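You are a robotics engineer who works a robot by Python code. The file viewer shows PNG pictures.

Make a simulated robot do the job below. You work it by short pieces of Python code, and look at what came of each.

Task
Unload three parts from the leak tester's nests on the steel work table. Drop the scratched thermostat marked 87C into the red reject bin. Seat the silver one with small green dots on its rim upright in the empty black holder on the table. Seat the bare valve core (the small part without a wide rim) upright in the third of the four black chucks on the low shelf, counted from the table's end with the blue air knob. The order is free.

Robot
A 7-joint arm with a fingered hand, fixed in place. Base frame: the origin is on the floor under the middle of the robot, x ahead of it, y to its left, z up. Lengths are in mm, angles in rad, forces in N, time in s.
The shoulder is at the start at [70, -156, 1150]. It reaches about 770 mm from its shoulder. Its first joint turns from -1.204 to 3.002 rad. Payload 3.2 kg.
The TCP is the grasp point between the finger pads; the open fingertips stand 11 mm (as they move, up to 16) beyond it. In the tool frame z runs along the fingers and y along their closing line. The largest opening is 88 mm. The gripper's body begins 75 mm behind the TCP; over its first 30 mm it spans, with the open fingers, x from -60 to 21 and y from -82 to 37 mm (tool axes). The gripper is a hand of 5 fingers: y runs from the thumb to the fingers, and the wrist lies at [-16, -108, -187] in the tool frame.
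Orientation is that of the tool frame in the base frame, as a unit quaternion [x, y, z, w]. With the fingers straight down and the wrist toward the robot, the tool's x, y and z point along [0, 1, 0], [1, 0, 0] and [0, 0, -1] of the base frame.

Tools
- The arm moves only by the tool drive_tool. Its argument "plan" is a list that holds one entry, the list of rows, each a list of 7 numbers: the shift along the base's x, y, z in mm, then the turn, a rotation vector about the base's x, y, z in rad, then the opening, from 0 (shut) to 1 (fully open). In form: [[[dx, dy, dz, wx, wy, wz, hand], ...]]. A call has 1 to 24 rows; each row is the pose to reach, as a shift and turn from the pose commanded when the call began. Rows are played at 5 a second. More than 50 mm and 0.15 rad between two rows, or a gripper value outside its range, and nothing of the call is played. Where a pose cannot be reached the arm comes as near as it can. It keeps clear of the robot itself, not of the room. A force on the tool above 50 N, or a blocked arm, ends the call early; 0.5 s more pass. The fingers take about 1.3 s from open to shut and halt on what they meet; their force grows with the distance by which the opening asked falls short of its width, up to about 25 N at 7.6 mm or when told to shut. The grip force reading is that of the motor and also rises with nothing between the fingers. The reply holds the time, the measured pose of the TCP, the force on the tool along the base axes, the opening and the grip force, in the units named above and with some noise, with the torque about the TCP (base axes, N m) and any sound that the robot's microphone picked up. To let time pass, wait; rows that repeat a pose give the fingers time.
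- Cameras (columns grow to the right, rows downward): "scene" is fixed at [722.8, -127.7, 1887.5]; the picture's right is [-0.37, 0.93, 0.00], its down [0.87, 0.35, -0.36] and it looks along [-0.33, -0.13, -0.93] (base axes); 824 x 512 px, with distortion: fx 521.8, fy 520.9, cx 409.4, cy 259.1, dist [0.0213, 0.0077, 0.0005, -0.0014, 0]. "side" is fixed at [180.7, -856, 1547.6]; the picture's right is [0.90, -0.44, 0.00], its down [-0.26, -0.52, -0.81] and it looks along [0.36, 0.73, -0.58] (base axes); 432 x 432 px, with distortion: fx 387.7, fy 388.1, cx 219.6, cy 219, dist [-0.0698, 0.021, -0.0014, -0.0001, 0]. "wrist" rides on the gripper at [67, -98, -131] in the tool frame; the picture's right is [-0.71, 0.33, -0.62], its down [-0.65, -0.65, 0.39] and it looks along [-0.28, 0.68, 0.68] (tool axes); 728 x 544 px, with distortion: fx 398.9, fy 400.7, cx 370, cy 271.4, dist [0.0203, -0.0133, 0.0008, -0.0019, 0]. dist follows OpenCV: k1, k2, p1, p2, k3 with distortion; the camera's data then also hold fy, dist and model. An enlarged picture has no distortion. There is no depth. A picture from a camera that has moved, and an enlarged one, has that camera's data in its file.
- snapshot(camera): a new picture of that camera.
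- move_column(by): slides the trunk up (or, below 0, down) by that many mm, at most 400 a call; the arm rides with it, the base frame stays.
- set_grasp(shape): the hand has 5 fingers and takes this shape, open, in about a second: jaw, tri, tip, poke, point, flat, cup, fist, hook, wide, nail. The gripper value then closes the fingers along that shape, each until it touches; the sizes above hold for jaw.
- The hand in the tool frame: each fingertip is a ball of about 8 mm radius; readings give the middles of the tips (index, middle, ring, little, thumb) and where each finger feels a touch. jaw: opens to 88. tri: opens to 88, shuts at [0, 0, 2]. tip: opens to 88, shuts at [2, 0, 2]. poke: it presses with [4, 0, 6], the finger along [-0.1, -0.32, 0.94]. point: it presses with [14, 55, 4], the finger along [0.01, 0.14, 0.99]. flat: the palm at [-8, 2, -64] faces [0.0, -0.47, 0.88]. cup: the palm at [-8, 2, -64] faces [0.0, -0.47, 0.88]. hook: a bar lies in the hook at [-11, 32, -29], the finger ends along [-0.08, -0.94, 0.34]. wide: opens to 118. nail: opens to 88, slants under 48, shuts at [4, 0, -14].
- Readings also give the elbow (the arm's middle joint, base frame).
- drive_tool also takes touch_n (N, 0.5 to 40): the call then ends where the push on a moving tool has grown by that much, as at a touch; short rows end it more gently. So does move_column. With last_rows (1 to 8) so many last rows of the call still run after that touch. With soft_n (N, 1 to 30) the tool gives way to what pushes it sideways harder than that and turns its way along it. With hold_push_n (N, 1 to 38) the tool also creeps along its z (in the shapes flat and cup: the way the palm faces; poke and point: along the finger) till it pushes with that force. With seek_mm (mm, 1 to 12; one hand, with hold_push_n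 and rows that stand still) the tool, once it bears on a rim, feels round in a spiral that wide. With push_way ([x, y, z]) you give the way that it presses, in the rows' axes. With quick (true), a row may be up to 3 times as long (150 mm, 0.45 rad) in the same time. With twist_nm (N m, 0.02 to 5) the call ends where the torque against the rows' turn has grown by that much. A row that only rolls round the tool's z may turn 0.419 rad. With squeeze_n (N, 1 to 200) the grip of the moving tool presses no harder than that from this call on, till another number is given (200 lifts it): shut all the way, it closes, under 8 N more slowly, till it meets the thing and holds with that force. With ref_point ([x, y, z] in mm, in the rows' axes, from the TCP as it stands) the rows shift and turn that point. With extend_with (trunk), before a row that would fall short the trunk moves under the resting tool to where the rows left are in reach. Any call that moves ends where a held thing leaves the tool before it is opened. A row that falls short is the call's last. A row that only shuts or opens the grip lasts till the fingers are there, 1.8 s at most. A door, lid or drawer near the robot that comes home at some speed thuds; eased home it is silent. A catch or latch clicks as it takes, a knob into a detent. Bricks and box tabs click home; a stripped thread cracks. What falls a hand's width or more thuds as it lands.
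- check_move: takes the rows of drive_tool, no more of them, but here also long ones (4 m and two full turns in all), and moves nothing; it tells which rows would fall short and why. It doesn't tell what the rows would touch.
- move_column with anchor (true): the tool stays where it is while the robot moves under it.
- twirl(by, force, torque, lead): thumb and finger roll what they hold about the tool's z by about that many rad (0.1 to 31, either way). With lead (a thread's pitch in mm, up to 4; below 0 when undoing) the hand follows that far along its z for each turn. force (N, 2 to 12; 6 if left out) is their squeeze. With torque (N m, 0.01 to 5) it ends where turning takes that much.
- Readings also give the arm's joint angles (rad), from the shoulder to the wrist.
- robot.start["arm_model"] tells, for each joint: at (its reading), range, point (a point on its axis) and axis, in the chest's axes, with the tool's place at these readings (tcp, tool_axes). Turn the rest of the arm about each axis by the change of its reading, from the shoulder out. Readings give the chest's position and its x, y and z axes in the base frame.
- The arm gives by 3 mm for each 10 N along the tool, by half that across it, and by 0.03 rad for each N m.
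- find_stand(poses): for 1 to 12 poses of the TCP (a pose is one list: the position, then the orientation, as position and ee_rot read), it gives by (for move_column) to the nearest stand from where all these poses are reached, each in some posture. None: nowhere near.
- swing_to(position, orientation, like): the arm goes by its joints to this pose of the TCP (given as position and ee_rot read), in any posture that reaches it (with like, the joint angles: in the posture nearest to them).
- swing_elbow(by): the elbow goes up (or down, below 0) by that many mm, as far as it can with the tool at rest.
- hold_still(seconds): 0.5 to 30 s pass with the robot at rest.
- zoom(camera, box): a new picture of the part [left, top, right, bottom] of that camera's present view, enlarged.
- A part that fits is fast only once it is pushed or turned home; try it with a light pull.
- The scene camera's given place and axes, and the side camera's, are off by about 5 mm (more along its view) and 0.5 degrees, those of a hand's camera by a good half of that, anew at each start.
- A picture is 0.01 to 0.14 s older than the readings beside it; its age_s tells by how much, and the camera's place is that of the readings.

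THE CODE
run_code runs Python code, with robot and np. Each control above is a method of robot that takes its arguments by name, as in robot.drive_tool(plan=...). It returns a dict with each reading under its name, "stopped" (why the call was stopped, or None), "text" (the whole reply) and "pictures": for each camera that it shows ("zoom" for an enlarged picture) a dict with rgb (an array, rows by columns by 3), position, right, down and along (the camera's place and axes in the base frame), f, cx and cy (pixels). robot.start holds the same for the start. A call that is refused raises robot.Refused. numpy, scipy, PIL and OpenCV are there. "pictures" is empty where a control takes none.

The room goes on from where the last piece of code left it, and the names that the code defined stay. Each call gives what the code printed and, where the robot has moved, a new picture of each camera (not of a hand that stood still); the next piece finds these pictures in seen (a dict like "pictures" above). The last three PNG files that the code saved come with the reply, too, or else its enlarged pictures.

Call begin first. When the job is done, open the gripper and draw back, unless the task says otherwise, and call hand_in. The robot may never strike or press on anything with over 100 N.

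Request:
begin()

```text
The code runs in /workdir/runs/start0.
t: 0.0
position: [383.9, 82.6, 1190.4]
ee_rot: [0.707, 0.707, -0.001, 0.0]
ft_force: [0.3, -0.2, -0.2]
moment: [-0.02, -0.02, 0.03]
gripper_width: 88.0
grip_force: 0.1
shape: jaw
fingertips: [[8.7, 49.7, -0.6], [-9.9, 51.8, 3.1], [-28.0, 50.6, -0.8], [-45.5, 47.2, -20.4], [0.3, -51.4, 2.0]]
joint angles: [2.651, 0.384, 1.34, 1.85, 1.944, 1.41, -1.754]
elbow: [191.3, -222.6, 1360.7]
trunk travel left (down, up): [-775.0, 65.0]
chest position: [0.9, -0.3, 1149.0]
chest axes: [[1.0, 0.0002, -0.0003], [-0.0002, 1.0, 0.0006], [0.0004, -0.0006, 1.0]]
at 0 s; pictures: scene, wrist, side
```

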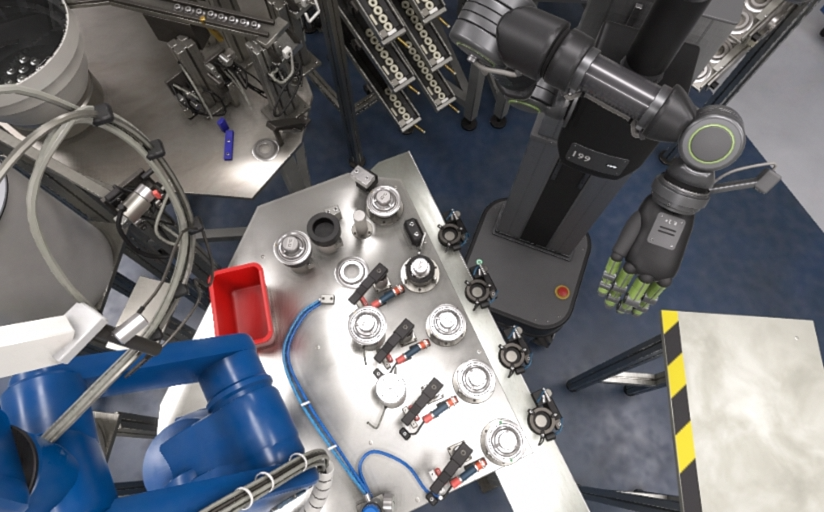

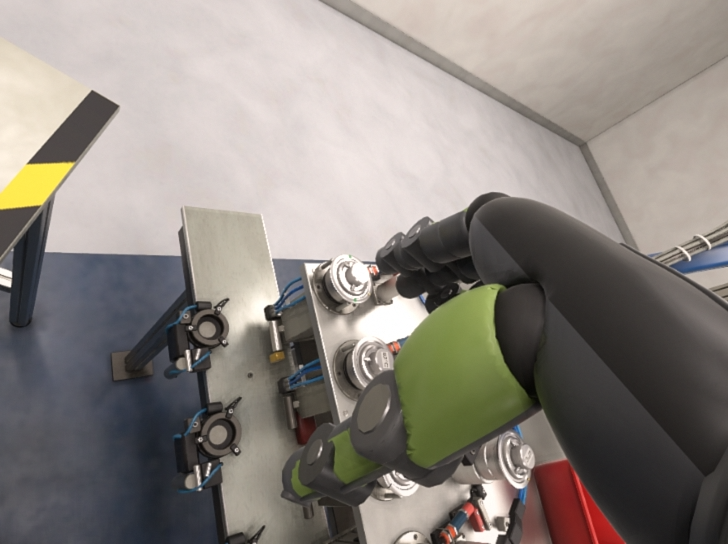

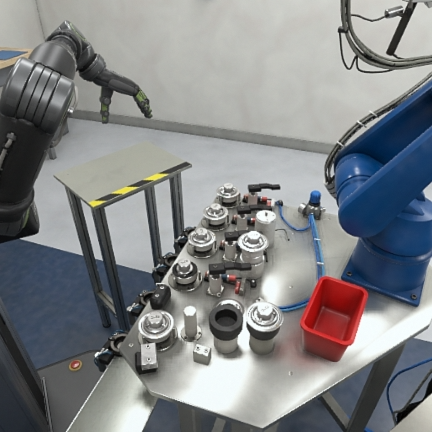

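```python
import numpy as np, cv2
from PIL import Image
print(robot.start.keys())
print(robot.start["arm_model"])
for k,v in robot.start["pictures"].items():
    print(k,{a:b for a,b in v.items() if a!='rgb'})
z1=robot.zoom(camera="scene",box=[260,160,460,340])
z2=robot.zoom(camera="scene",box=[340,290,580,490])
z3=robot.zoom(camera="side",box=[90,170,330,410])
for i,z in enumerate([z1,z2,z3]):
    p=z['pictures']['zoom']
    print(p['rgb'].shape,{a:b for a,b in p.items() if a!='rgb'})
    Image.fromarray(p['rgb']).save(f'z{i}.png')
```

```text
dict_keys(['stopped', 'text', 't', 'position', 'ee_rot', 'ft_force', 'moment', 'gripper_width', 'grip_force', 'shape', 'fingertips', 'joint angles', 'elbow', 'trunk travel left (down, up)', 'chest position', 'chest axes', 'pictures', 'arm_model'])
{'at': [2.65168, 0.3845, 1.33989, 1.84987, 1.94499, 1.41058, -1.75371], 'range': [[-1.15192, 2.96706], [-0.40143, 2.56563], [-2.56563, 2.56563], [0.03491, 2.51327], [-2.86234, 2.86234], [-2.00713, 2.00713], [-3.00197, 3.00197]], 'point': [[69.6, -89.4, 0.3], [69.6, -155.0, 0.4], [102.1, -183.0, 61.4], [188.4, -222.8, 209.7], [226.2, -131.9, 231.6], [275.4, 67.8, 227.6], [308.6, 67.8, 183.7]], 'axis': [[0.0, -1.0, 0.0006], [0.8826, -0.0003, -0.4702], [0.4358, -0.3747, 0.8183], [-0.8188, 0.2125, 0.5334], [0.2392, 0.9708, -0.0196], [-0.7851, 0.1815, -0.5922], [0.6022, -0.0002, -0.7984]], 'slides': [False, False, False, False, False, False, False], 'tcp': [383.3, 83.9, 40.8], 'tool_axes': [[-0.0002, 1.0, -0.0005], [1.0, 0.0002, 0.0005], [0.0005, -0.0005, -1.0]]}
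scene {'position': array([ 722.8, -127.7, 1887.5]), 'right': array([-0.3727,  0.928 ,  0.    ]), 'down': array([ 0.8673,  0.3483, -0.3555]), 'along': array([-0.3299, -0.1325, -0.9347]), 'f': 521.8, 'cx': 409.4, 'cy': 259.1, 'fy': 520.9, 'dist': array([ 0.0213,  0.0077,  0.0005, -0.0014,  0.    ]), 'model': 'radial', 'age_s': 0.087}
wrist {'position': array([ 284.4,  149.2, 1321.1]), 'right': array([ 0.3328, -0.7081,  0.6229]), 'down': array([-0.6535, -0.6494, -0.3889]), 'along': array([ 0.6798, -0.2775, -0.6788]), 'f': 398.9, 'cx': 370.0, 'cy': 271.4, 'fy': 400.7, 'dist': array([ 0.0203, -0.0133,  0.0008, -0.0019,  0.    ]), 'model': 'radial', 'age_s': 0.021}
side {'position': array([ 180.7, -856. , 1547.6]), 'right': array([ 0.8963, -0.4434,  0.    ]), 'down': array([-0.2589, -0.5235, -0.8117]), 'along': array([ 0.3599,  0.7276, -0.584 ]), 'f': 387.7, 'cx': 219.6, 'cy': 219.0, 'fy': 388.1, 'dist': array([-0.0698,  0.021 , -0.0014, -0.0001,  0.    ]), 'model': 'radial', 'age_s': 0.122}
(511, 824, 3) {'position': array([ 722.8, -127.7, 1887.5]), 'right': array([-0.3727,  0.928 ,  0.    ]), 'down': array([ 0.8673,  0.3483, -0.3555]), 'along': array([-0.3299, -0.1325, -0.9347]), 'f': 1479.0, 'cx': 551.2, 'cy': 281.3, 'age_s': 0.087}
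(511, 824, 3) {'position': array([ 722.8, -127.7, 1887.5]), 'right': array([-0.3727,  0.928 ,  0.    ]), 'down': array([ 0.8673,  0.3483, -0.3555]), 'along': array([-0.3299, -0.1325, -0.9347]), 'f': 1338.2, 'cx': 282.2, 'cy': -79.2, 'age_s': 0.087}
(432, 432, 3) {'position': array([ 180.7, -856. , 1547.6]), 'right': array([ 0.8963, -0.4434,  0.    ]), 'down': array([-0.2589, -0.5235, -0.8117]), 'along': array([ 0.3599,  0.7276, -0.584 ]), 'f': 681.4, 'cx': 233.4, 'cy': 87.2, 'age_s': 0.122}
at 0 s; pictures: z0.png, z1.png, z2.png
```

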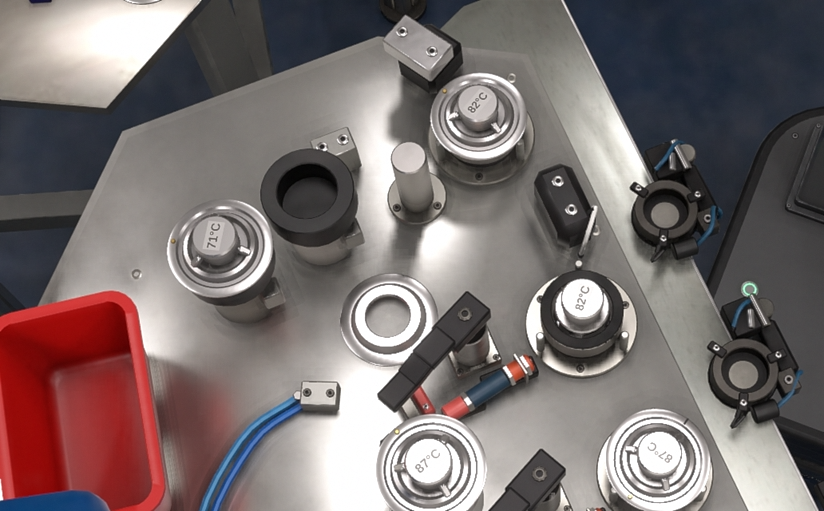

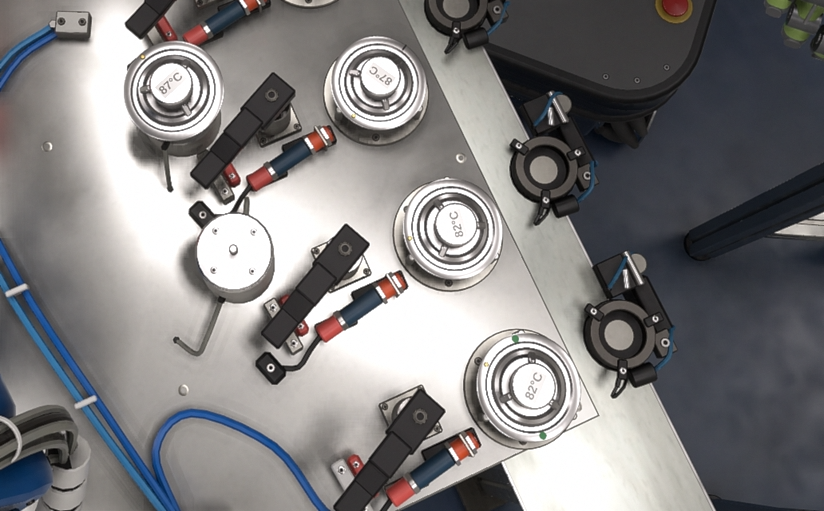

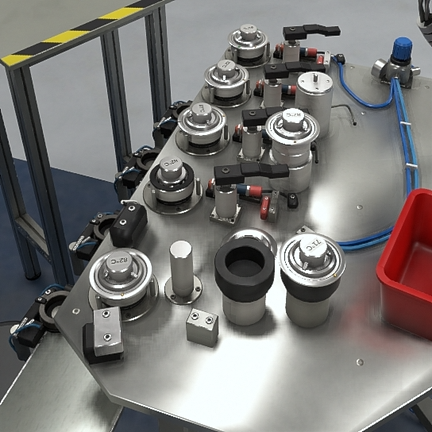

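```python
def zz(cam,box,name=None):
    z=robot.zoom(camera=cam,box=box)['pictures']['zoom']
    if name: Image.fromarray(z['rgb']).save(name)
    return z
za=zz("scene",[335,295,475,355],'z0.png')
zb=zz("scene",[385,240,505,315],'z1.png')
zc=zz("scene",[450,400,570,475],'z2.png')
```

```text
at 0 s; pictures: z0.png, z1.png, z2.png
```

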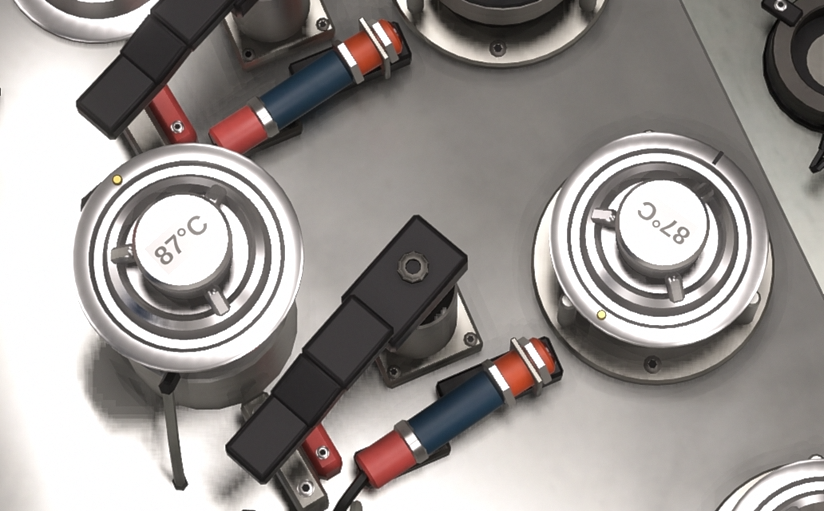

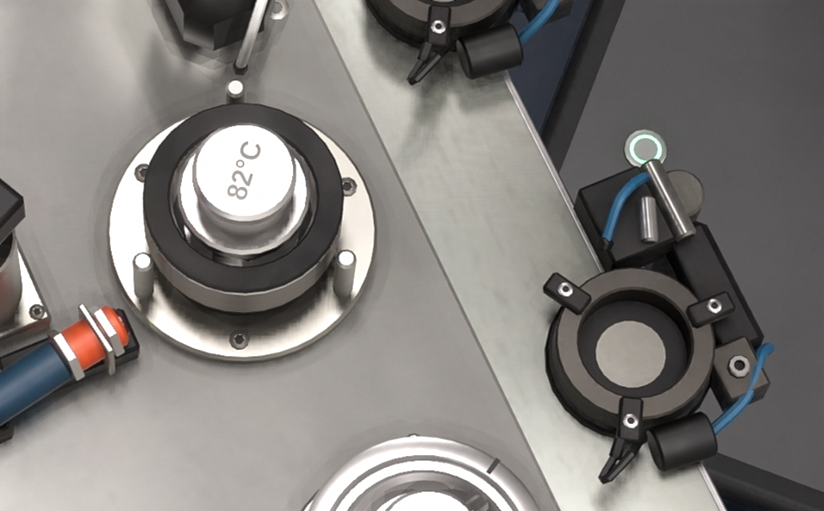

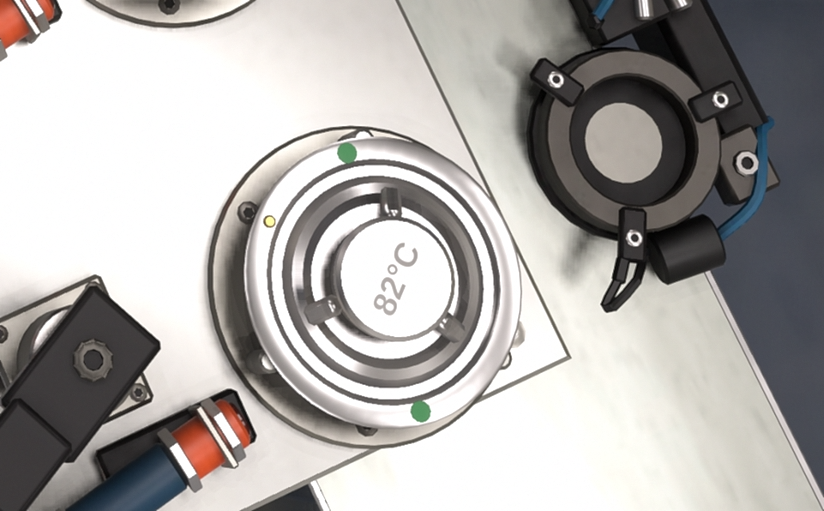

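```python
def ray(p,u,v):
    f=p['f']; fy=p.get('fy',f)
    if 'dist' in p and p['dist'] is not None:
        K=np.array([[f,0,p['cx']],[0,fy,p['cy']],[0,0,1.]])
        x,y=cv2.undistortPoints(np.array([[[u,v]]],float),K,np.array(p['dist'],float))[0,0]
    else:
        x=(u-p['cx'])/f;y=(v-p['cy'])/fy
    d=x*np.array(p['right'])+y*np.array(p['down'])+np.array(p['along'])
    return np.array(p['position'],float),d/np.linalg.norm(d)
def atz(p,u,v,z):
    o,d=ray(p,u,v); return o+d*(z-o[2])/d[2]
def tri(*obs):
    A=np.zeros((3,3));b=np.zeros(3);rs=[]
    for p,u,v in obs:
        o,d=ray(p,u,v);M=np.eye(3)-np.outer(d,d);A+=M;b+=M@o;rs.append((o,M))
    X=np.linalg.solve(A,b)
    return X,[round(float(np.linalg.norm(M@(X-o))),1) for o,M in rs]
def proj(p,X):
    X=np.atleast_2d(np.array(X,float))-np.array(p['position'])
    c=np.stack([X@np.array(p['right']),X@np.array(p['down']),X@np.array(p['along'])],1)
    f=p['f']; fy=p.get('fy',f)
    K=np.array([[f,0,p['cx']],[0,fy,p['cy']],[0,0,1.]])
    d=np.array(p['dist'],float) if p.get('dist') is not None else np.zeros(5)
    return cv2.projectPoints(c,np.zeros(3),np.zeros(3),K,d)[0][:,0]
np.set_printoptions(precision=1,suppress=True)
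def sv(z,name,s=2):
    im=Image.fromarray(z['rgb']); im=im.resize((im.width*s,im.height*s),Image.LANCZOS); im.save(name)
sa=zz("side",[160,220,232,292]); sv(sa,'z0.png')
sb=zz("side",[190,170,262,242]); sv(sb,'z1.png')
sc=zz("side",[200,285,290,375]); sv(sc,'z2.png')
```

```text
at 0 s; pictures: z0.png, z1.png, z2.png
```

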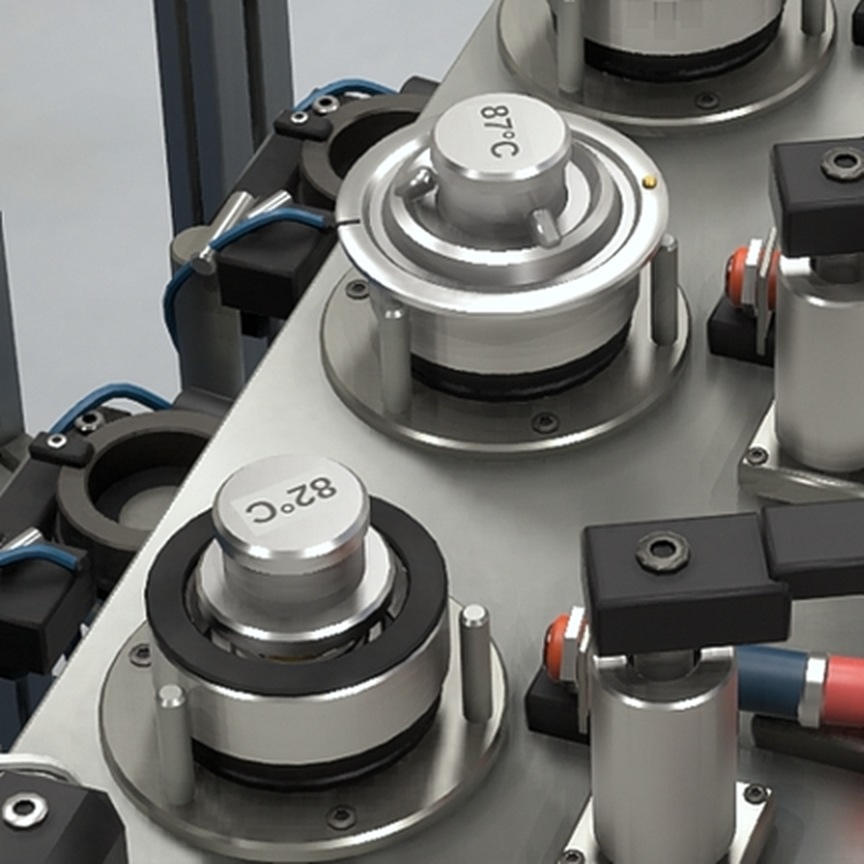

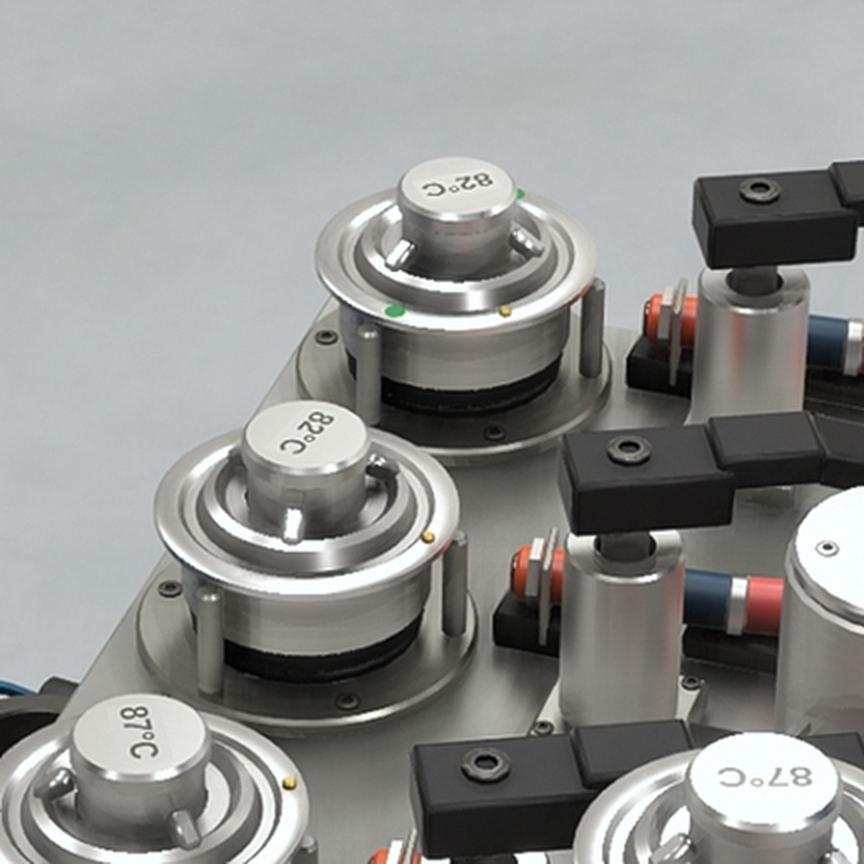

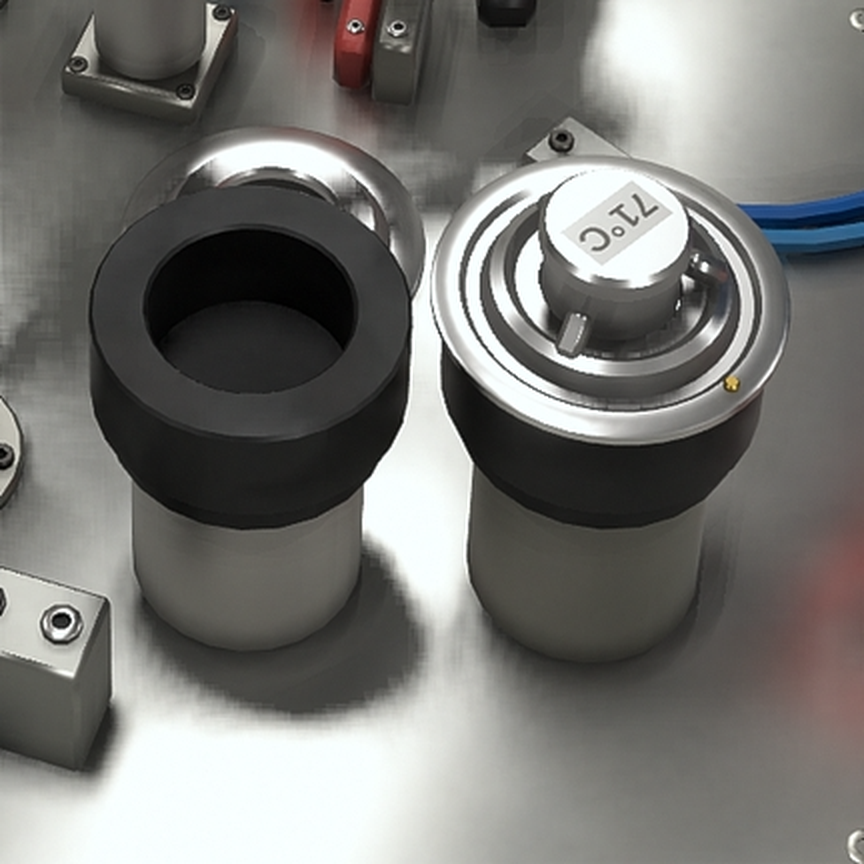

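```python
print('core top',tri((zb,244,171),(sa,291/2,501/2)))
print('87 top',tri((za,662,222),(sa,501/2,134/2)))
print('87 pin',tri((za,601,315),(sa,650/2,183/2)))
print('87 scratch',tri((za,718,157),(sa,346/2,222/2)))
print('green top',tri((zc,397,279),(sb,457/2,184/2)))
print('green dot',tri((zc,347,153),(sb,395/2,311/2)))
print('green pin',tri((zc,270,221),(sb,505/2,311/2)))
print('core nest screw',tri((zb,239,340),(sa,341/2,817/2)))
print('core nest screw2',tri((zb,143,172),(sa,341/2,817/2)))
print('core nest pin',tri((zb,235,88),(sa,170/2,692/2)),tri((zb,142,260),(sa,475/2,614/2)))
zd=zz("scene",[265,200,385,275],'z0.png')
sd=zz("side",[85,220,205,380]); sv(sd,'z1.png')
ze=zz("scene",[455,325,575,400],'z2.png')
```

```text
core top (array([ 398.5, -235.5,  958.8]), [0.1, 0.1])
87 top (array([ 479.1, -151.2,  960.6]), [0.4, 0.4])
87 pin (array([ 509.4, -159. ,  942.7]), [0.6, 0.6])
87 scratch (array([ 447.4, -142.4,  942. ]), [0.1, 0.1])
green top (array([637.8,  14.2, 962.8]), [1.2, 1.2])
green dot (array([611.9,  -3.8, 943.5]), [1.1, 1.1])
green pin (array([634.9, -16.9, 944.5]), [1.3, 1.3])
core nest screw (array([ 411.5, -226.6,  859.2]), [4.1, 4.1])
core nest screw2 (array([ 392.2, -268.8,  908.2]), [0.1, 0.1])
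core nest pin (array([ 367.2, -249.9,  935.1]), [0.4, 0.4]) (array([ 426.3, -255.5,  935.1]), [0.3, 0.3])
at 0 s; pictures: z0.png, z1.png, z2.png
```

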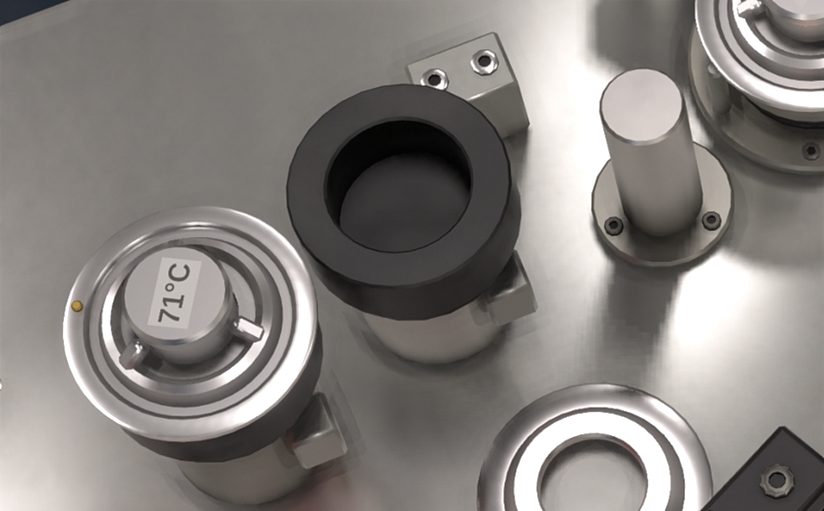

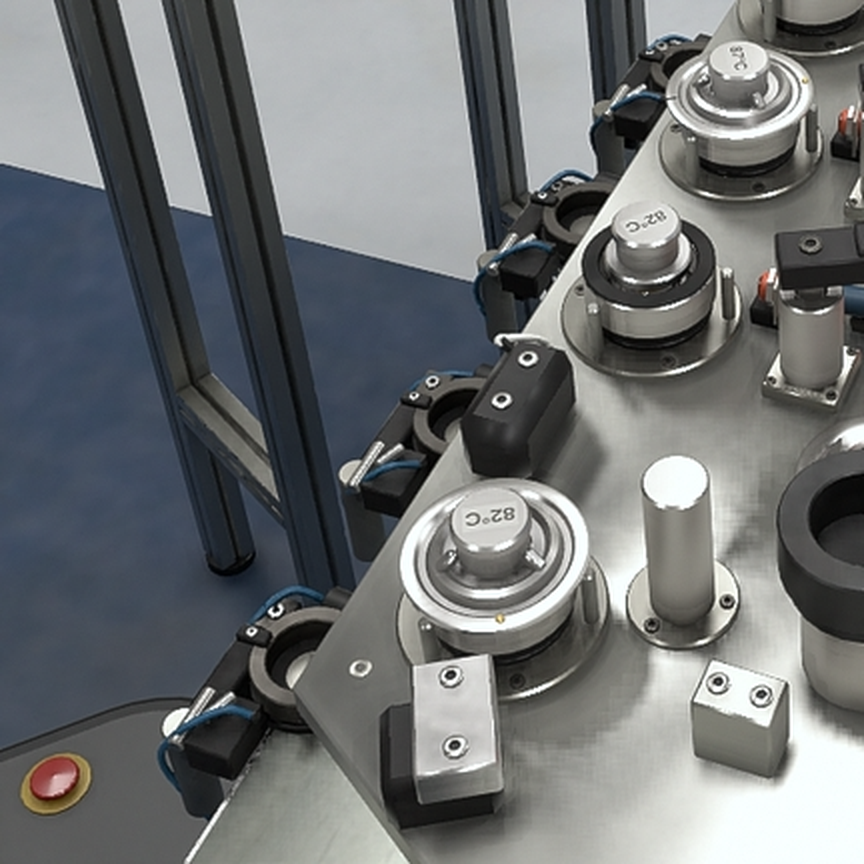

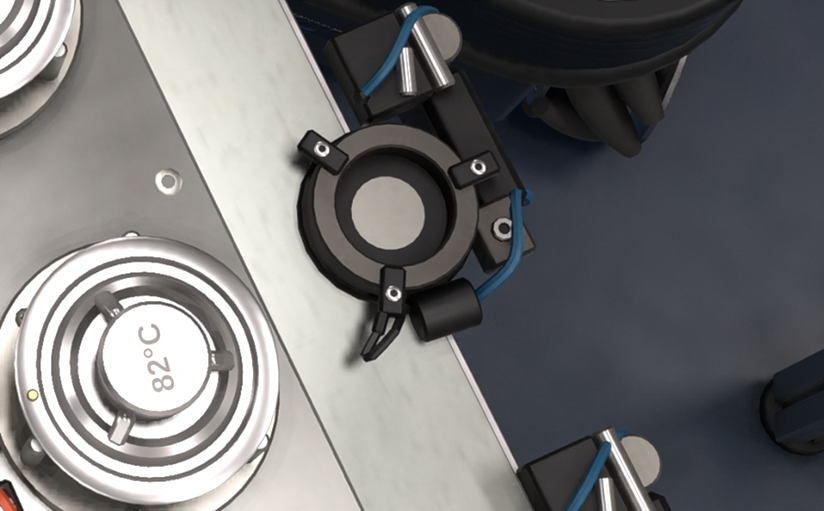

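```python
se=zz("side",[110,275,182,347]); sv(se,'z0.png')
sf=zz("side",[285,260,385,370]); sv(sf,'z1.png')
zf=zz("scene",[170,250,330,355],'z2.png')
print('holder',tri((zd,398,185),(sc,251/2,310/2)))
print('71 top',tri((zd,175,293),(sc,616/2,224/2)))
print('71 pin',tri((zd,77,306),(sc,732/2,383/2)))
```

```text
holder (array([ 402.7, -433.9,  977.9]), [0.2, 0.2])
71 top (array([ 464.1, -466.9, 1005.8]), [0.7, 0.7])
71 pin (array([ 472.4, -497.2,  987.8]), [0.9, 0.9])
at 0 s; pictures: z0.png, z1.png, z2.png
```

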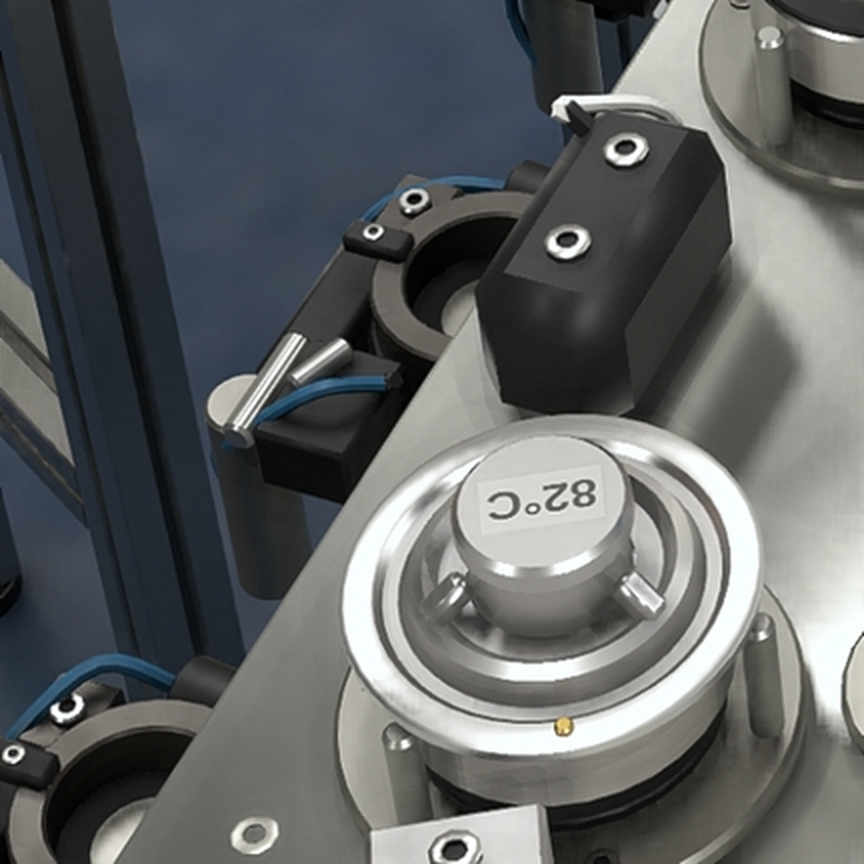

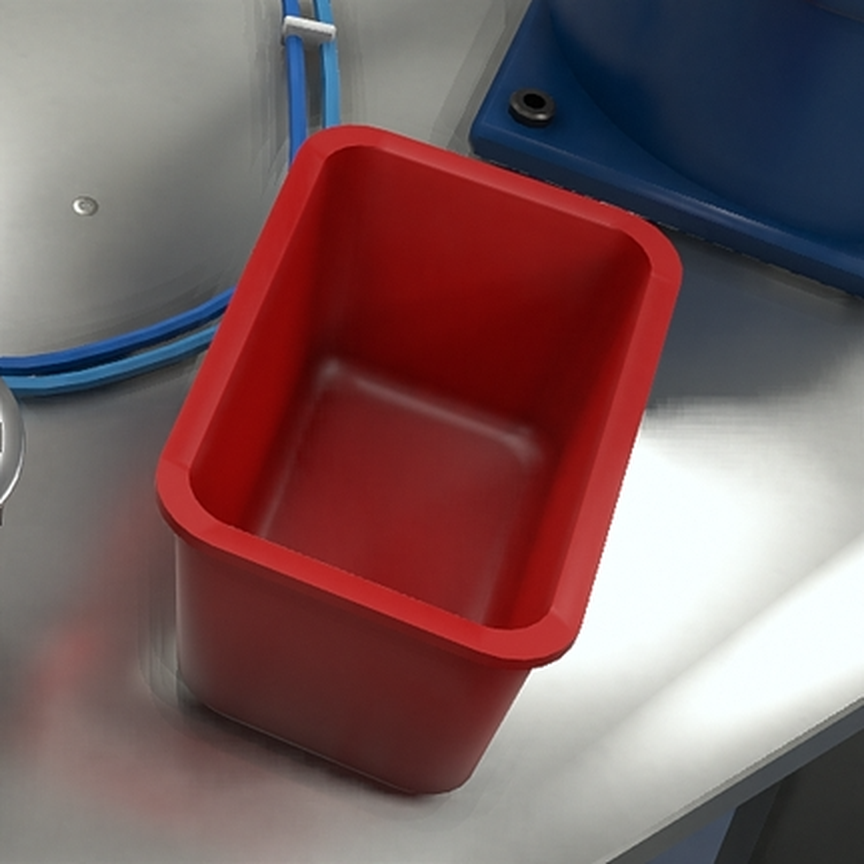

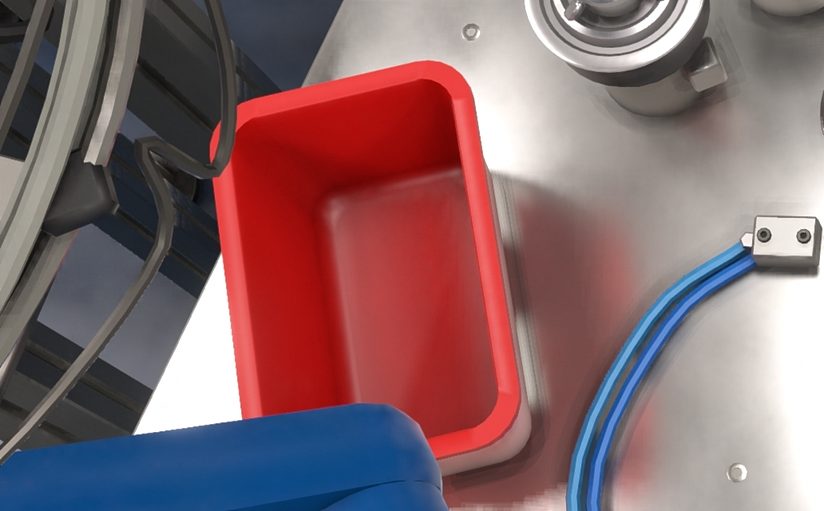

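```python
print('chuck3 jaw screw',tri((zb,714,306),(se,373/2,232/2)))
print('chuck3 screw',tri((zb,739,365),(se,414/2,200/2)))
print('chuck3 pin',tri((zb,685,235),(se,298/2,337/2)))
print('bin c1',tri((zf,460,70),(sf,165/2,515/2)))
print('bin c2',tri((zf,220,112),(sf,560/2,652/2)))
print('bin c3',tri((zf,510,430),(sf,325/2,132/2)))
print('table dot',tri((zf,737,472),(sf,85/2,205/2)))
print('block screws', tri((zb,235,88),(sa,170/2,692/2)))
S0=robot.start['pictures']['scene']; D0=robot.start['pictures']['side']
print('blue knob',tri((S0,371,510),(D0,315,194)))
print('blue arm corner',tri((S0,248,338),(D0,343,222)))
for z in (830,840,850):
    print(z,atz(zb,634,342,z))
# sizes
def dist_at(p,a,b,z): return np.linalg.norm(atz(p,*a,z)-atz(p,*b,z))
print('knob dia',dist_at(zc,(340,279),(454,279),962), dist_at(za,(619,222),(706,222),960),dist_at(zb,(193,171),(296,171),958))
print('rim dia',dist_at(zc,(246,283),(521,283),943))
print('core flange',dist_at(zb,(179,195),(309,195),942))
print('nest ring',dist_at(zb,(144,197),(343,197),937),dist_at(zb,(172,197),(316,197),937))
print('holder',dist_at(zd,(287,185),(511,185),978),dist_at(zd,(326,185),(472,185),978))
```

```text
chuck3 jaw screw (array([314.5, -95.4, 758.2]), [0.3, 0.3])
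chuck3 screw (array([327.7, -80.8, 748.9]), [0.2, 0.2])
chuck3 pin (array([ 291. , -112.3,  750.6]), [0.7, 0.7])
bin c1 (array([ 515.6, -511.7,  975.3]), [2.4, 2.4])
bin c2 (array([ 566.9, -586. ,  982.7]), [3.8, 3.8])
bin c3 (array([ 631.9, -427.8,  977.7]), [0.6, 0.6])
table dot (array([ 606.7, -363.4,  902. ]), [1.4, 1.4])
block screws (array([ 367.2, -249.9,  935.1]), [0.4, 0.4])
blue knob (array([ 817.7, -157.2,  979. ]), [3.2, 3.2])
blue arm corner (array([ 659.1, -419.7, 1106.3]), [4.0, 4.0])
830 [ 361.2 -117.   830. ]
840 [ 364.6 -117.1  840. ]
850 [ 368.  -117.2  850. ]
knob dia 27.9346986382082 26.906804962358965 28.729687062121442
rim dia 68.74385763470622
core flange 36.79075477310475
nest ring 56.60393180309915 40.959629043448636
holder 62.86937642506474 40.977361419908256
at 0 s; pictures: none, as the robot has not moved
```

```python
for z in (748,752,756):
    print(z,atz(zb,635,342,z), dist_at(zb,(556,342),(714,342),z),dist_at(zb,(579,348),(688,348),z))
print('edge',atz(zb,316,0,902),atz(zb,556,511,902),atz(zc,569,356,902))
print('shelf edge',atz(zb,505,75,720),atz(zb,705,470,720))
# plan views
def plan(p,z,xr=(200,900),yr=(-700,200),s=1.2):
    xs=np.arange(xr[1],xr[0],-1/s); ys=np.arange(yr[1],yr[0],-1/s)
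    X,Y=np.meshgrid(xs,ys,indexing='ij')
    P=np.stack([X.ravel(),Y.ravel(),np.full(X.size,z)],1)
    uv=proj(p,P).reshape(X.shape+(2,)).astype(np.float32)
    im=cv2.remap(p['rgb'],uv[...,0],uv[...,1],cv2.INTER_CUBIC)
    for x in range(int(np.ceil(xr[0]/100))*100,xr[1]+1,100):
        r=int((xr[1]-x)*s); cv2.line(im,(0,r),(im.shape[1],r),(255,255,0),1); cv2.putText(im,str(x),(2,r-2),0,0.45,(255,255,0),1)
    for y in range(int(np.ceil(yr[0]/100))*100,yr[1]+1,100):
        c=int((yr[1]-y)*s); cv2.line(im,(c,0),(c,im.shape[0]),(255,255,0),1); cv2.putText(im,str(y),(c+2,12),0,0.45,(255,255,0),1)
    return im
Image.fromarray(plan(S0,902)).save('z0.png')
Image.fromarray(plan(S0,755,xr=(100,800),yr=(-500,400))).save('z1.png')
sg=zz("side",[300,0,432,300]); sv(sg,'z2.png')
```

```text
748 [ 333.  -115.8  748. ] 53.05971326396165 36.58149110657163
752 [ 334.4 -115.9  752. ] 52.87345714017418 36.453078676184376
756 [ 335.7 -115.9  756. ] 52.687201016386695 36.3246662457971
edge [ 319.6 -242.1  902. ] [ 441.8 -121.7  902. ] [632.5  71.5 902. ]
shelf edge [ 247.1 -190.8  720. ] [357.6 -78.5 720. ]
at 0 s; pictures: z0.png, z1.png, z2.png
```

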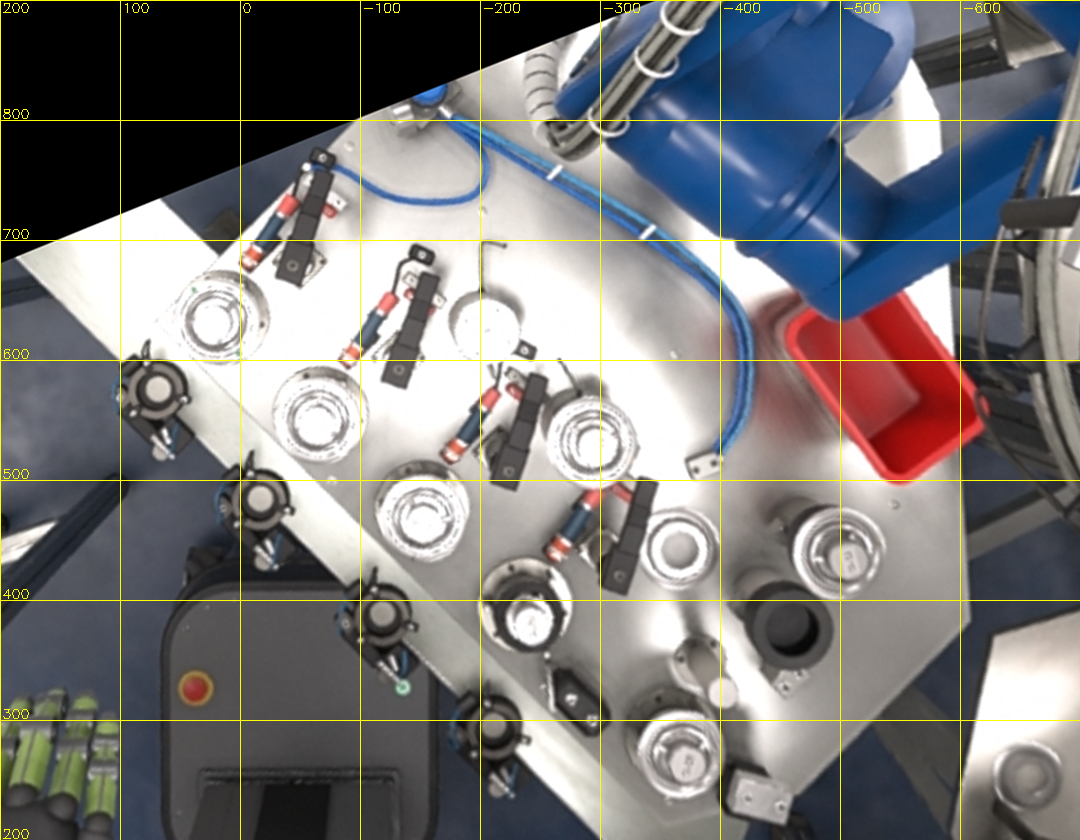

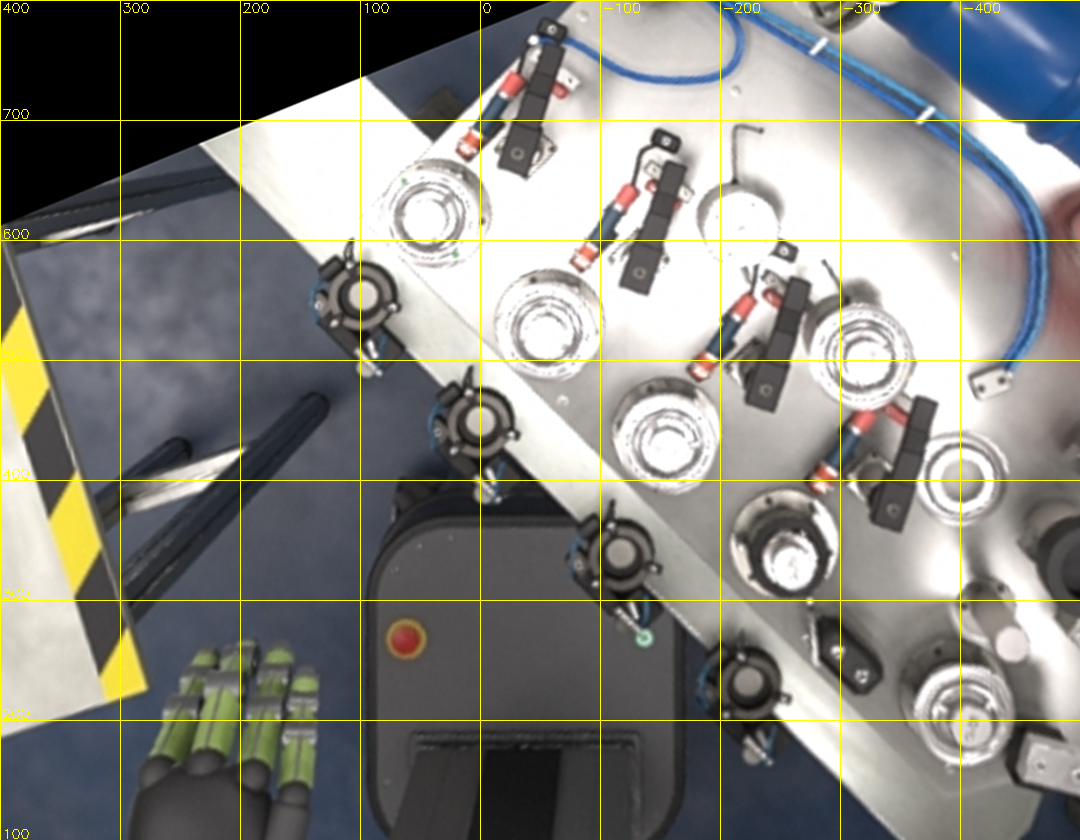

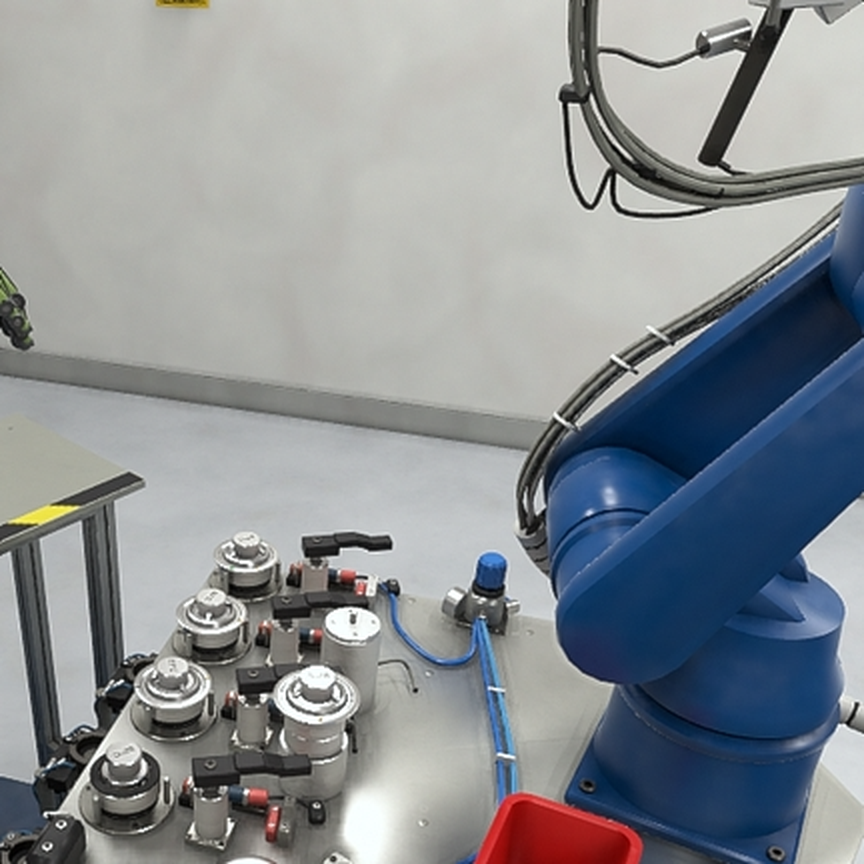

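```python
from scipy.spatial.transform import Rotation as Rot
R0=np.array([[0,1,0],[1,0,0],[0,0,-1.]]).T
def RY(deg): return Rot.from_euler('z',deg,degrees=True).as_matrix()@R0
def quat(R): return Rot.from_matrix(R).as_quat().tolist()
last=robot.start
def cur():
    return np.array(last['position'],float),Rot.from_quat(last['ee_rot']).as_matrix()
def show(r):
    R=Rot.from_quat(r['ee_rot']).as_matrix()
    yaw=np.degrees(np.arctan2(R[1,1],R[0,1]))
    print('t',r['t'],'pos',r['position'],'yaw %.1f'%yaw,'z',np.round(R[:,2],3).tolist(),'F',r['ft_force'],'M',r['moment'],'w',r['gripper_width'],'gf',r['grip_force'],'stop',r['stopped'])
    print('   q',r['joint angles'],'elbow',r['elbow'],'trunk',r['trunk travel left (down, up)'])
def rows_to(pos,R,hand,step=40,astep=0.12,p0=None,Rc=None):
    if p0 is None: p0,Rc=cur()
    d=np.array(pos,float)-p0; w=Rot.from_matrix(R@Rc.T).as_rotvec() if R is not None else np.zeros(3)
    n=int(max(1,np.ceil(np.linalg.norm(d)/step),np.ceil(np.linalg.norm(w)/astep)))
    return [[*(d*i/n).tolist(),*(w*i/n).tolist(),hand] for i in range(1,n+1)]
def chk(pos,R):
    p0,Rc=cur()
    d=np.array(pos,float)-p0; w=Rot.from_matrix(R@Rc.T).as_rotvec()
    r=robot.check_move(plan=[[[*d.tolist(),*w.tolist(),1.0]]])
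    return r['text']
for name,p,ys in [('core',[398,-235,955],[0,-45]),('chuck',[335,-116,770],[0,-25,-45,-60]),('87',[479,-151,955],[0,-30]),('bin',[585,-515,985],[36,0,-30,-54]),('green',[638,14,957],[30,0,-30]),('holder',[403,-434,1000],[0,-30,-60])]:
    for y in ys:
        print(name,y,robot.find_stand(poses=[[*p,*quat(RY(y))]])['text'][:200].replace('\n',' | '))
        print('     ',chk(p,RY(y))[:400].replace('\n',' | '))
last=robot.set_grasp(shape='tri'); print(last['text'])
```

```text
core 0 by: 0.0
      would fall short: row 1 (row 1: joint 4 at its end (1 is at the shoulder); short by 136.0 mm and 0.0 rad; another posture of the arm reaches the last pose; with extend_with the robot looks for a place from which the rows are in reach) | fingertips at the last pose, as now bent (base frame): [[448.0, -225.0, 956.0], [450.0, -244.0, 952.0], [449.0, -262.0, 956.0], [445.0, -280.0, 975.0], [346.0, -234.
core -45 by: 0.0
      every row is in reach | fingertips at the last pose, as now bent (base frame): [[440.0, -263.0, 956.0], [428.0, -278.0, 952.0], [414.0, -290.0, 956.0], [398.0, -300.0, 975.0], [361.0, -198.0, 953.0]]
chuck 0 by: 0.0
      would fall short: row 1 (row 1: joint 4 at its end (1 is at the shoulder); short by 252.0 mm and 0.0 rad; another posture of the arm reaches the last pose; with extend_with the robot looks for a place from which the rows are in reach) | fingertips at the last pose, as now bent (base frame): [[385.0, -106.0, 771.0], [387.0, -125.0, 767.0], [386.0, -143.0, 771.0], [382.0, -161.0, 790.0], [283.0, -115.
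chuck -25 by: 0.0
      would fall short: row 1 (row 1: joint 4 at its end (1 is at the shoulder); short by 211.0 mm and 0.192 rad; another posture of the arm reaches the last pose; with extend_with the robot looks for a place from which the rows are in reach) | fingertips at the last pose, as now bent (base frame): [[384.0, -128.0, 771.0], [378.0, -146.0, 767.0], [369.0, -162.0, 771.0], [358.0, -177.0, 790.0], [288.0, -93
chuck -45 by: 0.0
      every row is in reach | fingertips at the last pose, as now bent (base frame): [[377.0, -144.0, 771.0], [365.0, -159.0, 767.0], [351.0, -171.0, 771.0], [335.0, -181.0, 790.0], [298.0, -79.0, 768.0]]
chuck -60 by: 0.0
      every row is in reach | fingertips at the last pose, as now bent (base frame): [[368.0, -154.0, 771.0], [352.0, -165.0, 767.0], [336.0, -174.0, 771.0], [318.0, -179.0, 790.0], [309.0, -70.0, 768.0]]
87 0 by: 0.0
      every row is in reach | fingertips at the last pose, as now bent (base frame): [[529.0, -141.0, 956.0], [531.0, -160.0, 952.0], [530.0, -178.0, 956.0], [526.0, -196.0, 975.0], [427.0, -150.0, 953.0]]
87 -30 by: 0.0
      every row is in reach | fingertips at the last pose, as now bent (base frame): [[527.0, -168.0, 956.0], [519.0, -185.0, 952.0], [509.0, -200.0, 956.0], [496.0, -214.0, 975.0], [434.0, -124.0, 953.0]]
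bin 36 by: None
      would fall short: row 1 (row 1: joint 7 at its end (1 is at the shoulder); short by 304.0 mm and 0.279 rad; no clear posture reaches the last pose from here; with extend_with the robot looks for a place from which the rows are in reach) | fingertips at the last pose, as now bent (base frame): [[620.0, -478.0, 986.0], [633.0, -492.0, 982.0], [643.0, -507.0, 986.0], [650.0, -524.0, 1005.0], [543.0, -5
bin 0 by: None
      would fall short: row 1 (row 1: joint 7 at its end (1 is at the shoulder); short by 152.0 mm and 0.0 rad; another posture of the arm reaches the last pose; with extend_with the robot looks for a place from which the rows are in reach) | fingertips at the last pose, as now bent (base frame): [[635.0, -505.0, 986.0], [637.0, -524.0, 982.0], [636.0, -542.0, 986.0], [632.0, -560.0, 1005.0], [533.0, -514
bin -30 by: 0.0
      every row is in reach | fingertips at the last pose, as now bent (base frame): [[633.0, -532.0, 986.0], [625.0, -549.0, 982.0], [615.0, -564.0, 986.0], [602.0, -578.0, 1005.0], [540.0, -488.0, 983.0]]
bin -54 by: 0.0
      every row is in reach | fingertips at the last pose, as now bent (base frame): [[621.0, -550.0, 986.0], [607.0, -562.0, 982.0], [592.0, -572.0, 986.0], [575.0, -579.0, 1005.0], [554.0, -472.0, 983.0]]
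green 30 by: 0.0
      every row is in reach | fingertips at the last pose, as now bent (base frame): [[677.0, 47.0, 958.0], [688.0, 32.0, 954.0], [696.0, 16.0, 958.0], [701.0, -2.0, 977.0], [593.0, -11.0, 955.0]]
green 0 by: 0.0
      every row is in reach | fingertips at the last pose, as now bent (base frame): [[688.0, 24.0, 958.0], [690.0, 5.0, 954.0], [689.0, -13.0, 958.0], [685.0, -31.0, 977.0], [586.0, 15.0, 955.0]]
green -30 by: 0.0
      every row is in reach | fingertips at the last pose, as now bent (base frame): [[686.0, -3.0, 958.0], [678.0, -20.0, 954.0], [668.0, -35.0, 958.0], [655.0, -49.0, 977.0], [593.0, 41.0, 955.0]]
holder 0 by: 0.0
      would fall short: row 1 (row 1: joint 7 at its end (1 is at the shoulder); short by 67.0 mm and 0.0 rad; another posture of the arm reaches the last pose; with extend_with the robot looks for a place from which the rows are in reach) | fingertips at the last pose, as now bent (base frame): [[453.0, -424.0, 1001.0], [455.0, -443.0, 997.0], [454.0, -461.0, 1001.0], [450.0, -479.0, 1020.0], [351.0, -43
holder -30 by: 0.0
      every row is in reach | fingertips at the last pose, as now bent (base frame): [[451.0, -451.0, 1001.0], [443.0, -468.0, 997.0], [433.0, -483.0, 1001.0], [420.0, -497.0, 1020.0], [358.0, -407.0, 998.0]]
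holder -60 by: 0.0
      every row is in reach | fingertips at the last pose, as now bent (base frame): [[436.0, -472.0, 1001.0], [420.0, -483.0, 997.0], [404.0, -492.0, 1001.0], [386.0, -497.0, 1020.0], [377.0, -388.0, 998.0]]
t: 0.9
position: [383.9, 82.7, 1190.1]
ee_rot: [0.707, 0.707, 0.0, 0.0]
ft_force: [0.0, -0.5, 0.0]
moment: [0.0, 0.0, -0.08]
gripper_width: 88.1
grip_force: 0.0
shape: tri
fingertips: [[10.2, 50.4, -2.2], [-9.9, 51.8, 3.1], [-28.2, -5.2, -42.9], [-41.5, -7.0, -47.9], [0.3, -51.4, 2.0]]
joint angles: [2.651, 0.384, 1.34, 1.85, 1.944, 1.41, -1.752]
elbow: [189.1, -222.8, 1359.2]
trunk travel left (down, up): [-775.0, 65.0]
chest position: [0.8, -0.3, 1149.0]
chest axes: [[1.0, 0.0, -0.0003], [0.0, 1.0, 0.0006], [0.0003, -0.0006, 1.0]]
at 1 s; pictures: scene, wrist, side
```

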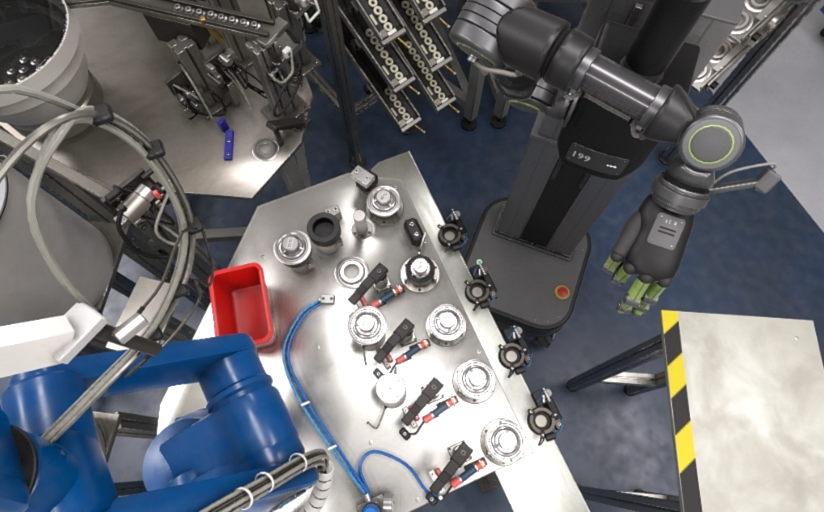

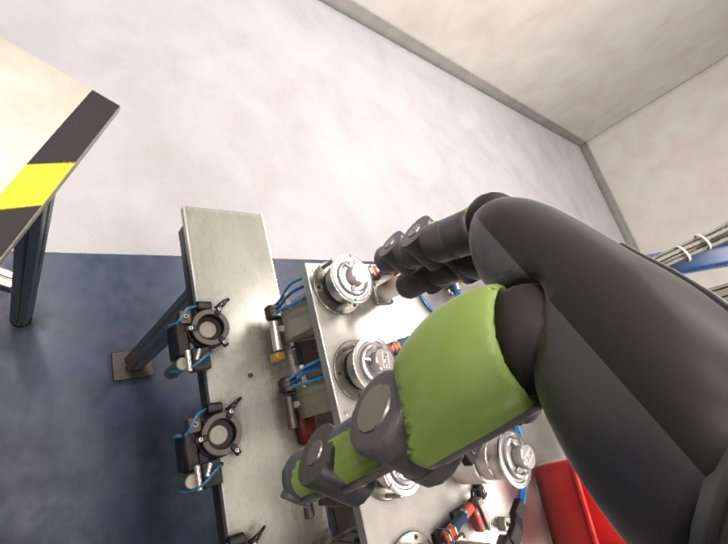

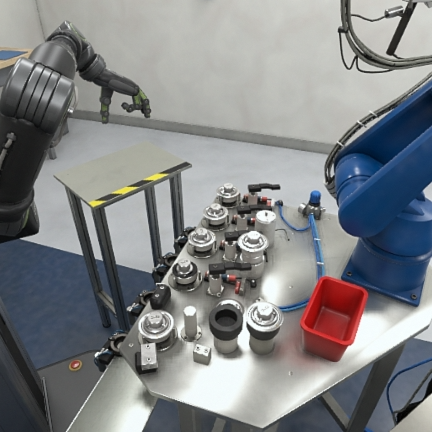

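```python
za2=zz("scene",[0,60,300,360],'z0.png')
sa2=zz("side",[300,0,432,132]); sv(sa2,'z1.png')
for a in [(156,148),(102,113),(172,238),(185,235),(140,203),(157,193)]:
    print(a,[tri((S0,*a),(D0,*b)) for b in [(343,31),(392,13),(387,52)]])
```

```text
(156, 148) [(array([ 555.9, -451.9, 1459.9]), [1.0, 1.0]), (array([ 578.3, -466.3, 1475.5]), [28.2, 28.2]), (array([ 561.7, -491.3, 1437.5]), [24.2, 24.2])]
(102, 113) [(array([ 536.2, -495.7, 1471.5]), [16.9, 16.9]), (array([ 557.6, -508.3, 1484.7]), [10.2, 10.2]), (array([ 540.8, -534.2, 1451. ]), [5.1, 5.1])]
(172, 238) [(array([ 622.6, -391.3, 1447.5]), [9.1, 9.1]), (array([ 647.7, -408.9, 1465.6]), [25.0, 25.0]), (array([ 635.2, -432.4, 1419.9]), [20.0, 20.0])]
(185, 235) [(array([ 619.1, -387.2, 1446. ]), [3.5, 3.5]), (array([ 644.2, -404.8, 1464.7]), [30.4, 30.4]), (array([ 631.3, -428. , 1418.8]), [26.0, 26.0])]
(140, 203) [(array([ 600.5, -425.1, 1455.9]), [16.0, 16.0]), (array([ 624.6, -441.1, 1472.1]), [16.1, 16.1]), (array([ 610.8, -466. , 1430.2]), [10.5, 10.5])]
(157, 193) [(array([ 590.8, -424.1, 1454.5]), [7.9, 7.9]), (array([ 614.6, -439.9, 1471.1]), [23.7, 23.7]), (array([ 600. , -464.5, 1429.5]), [19.0, 19.0])]
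at 1 s; pictures: z0.png, z1.png
```

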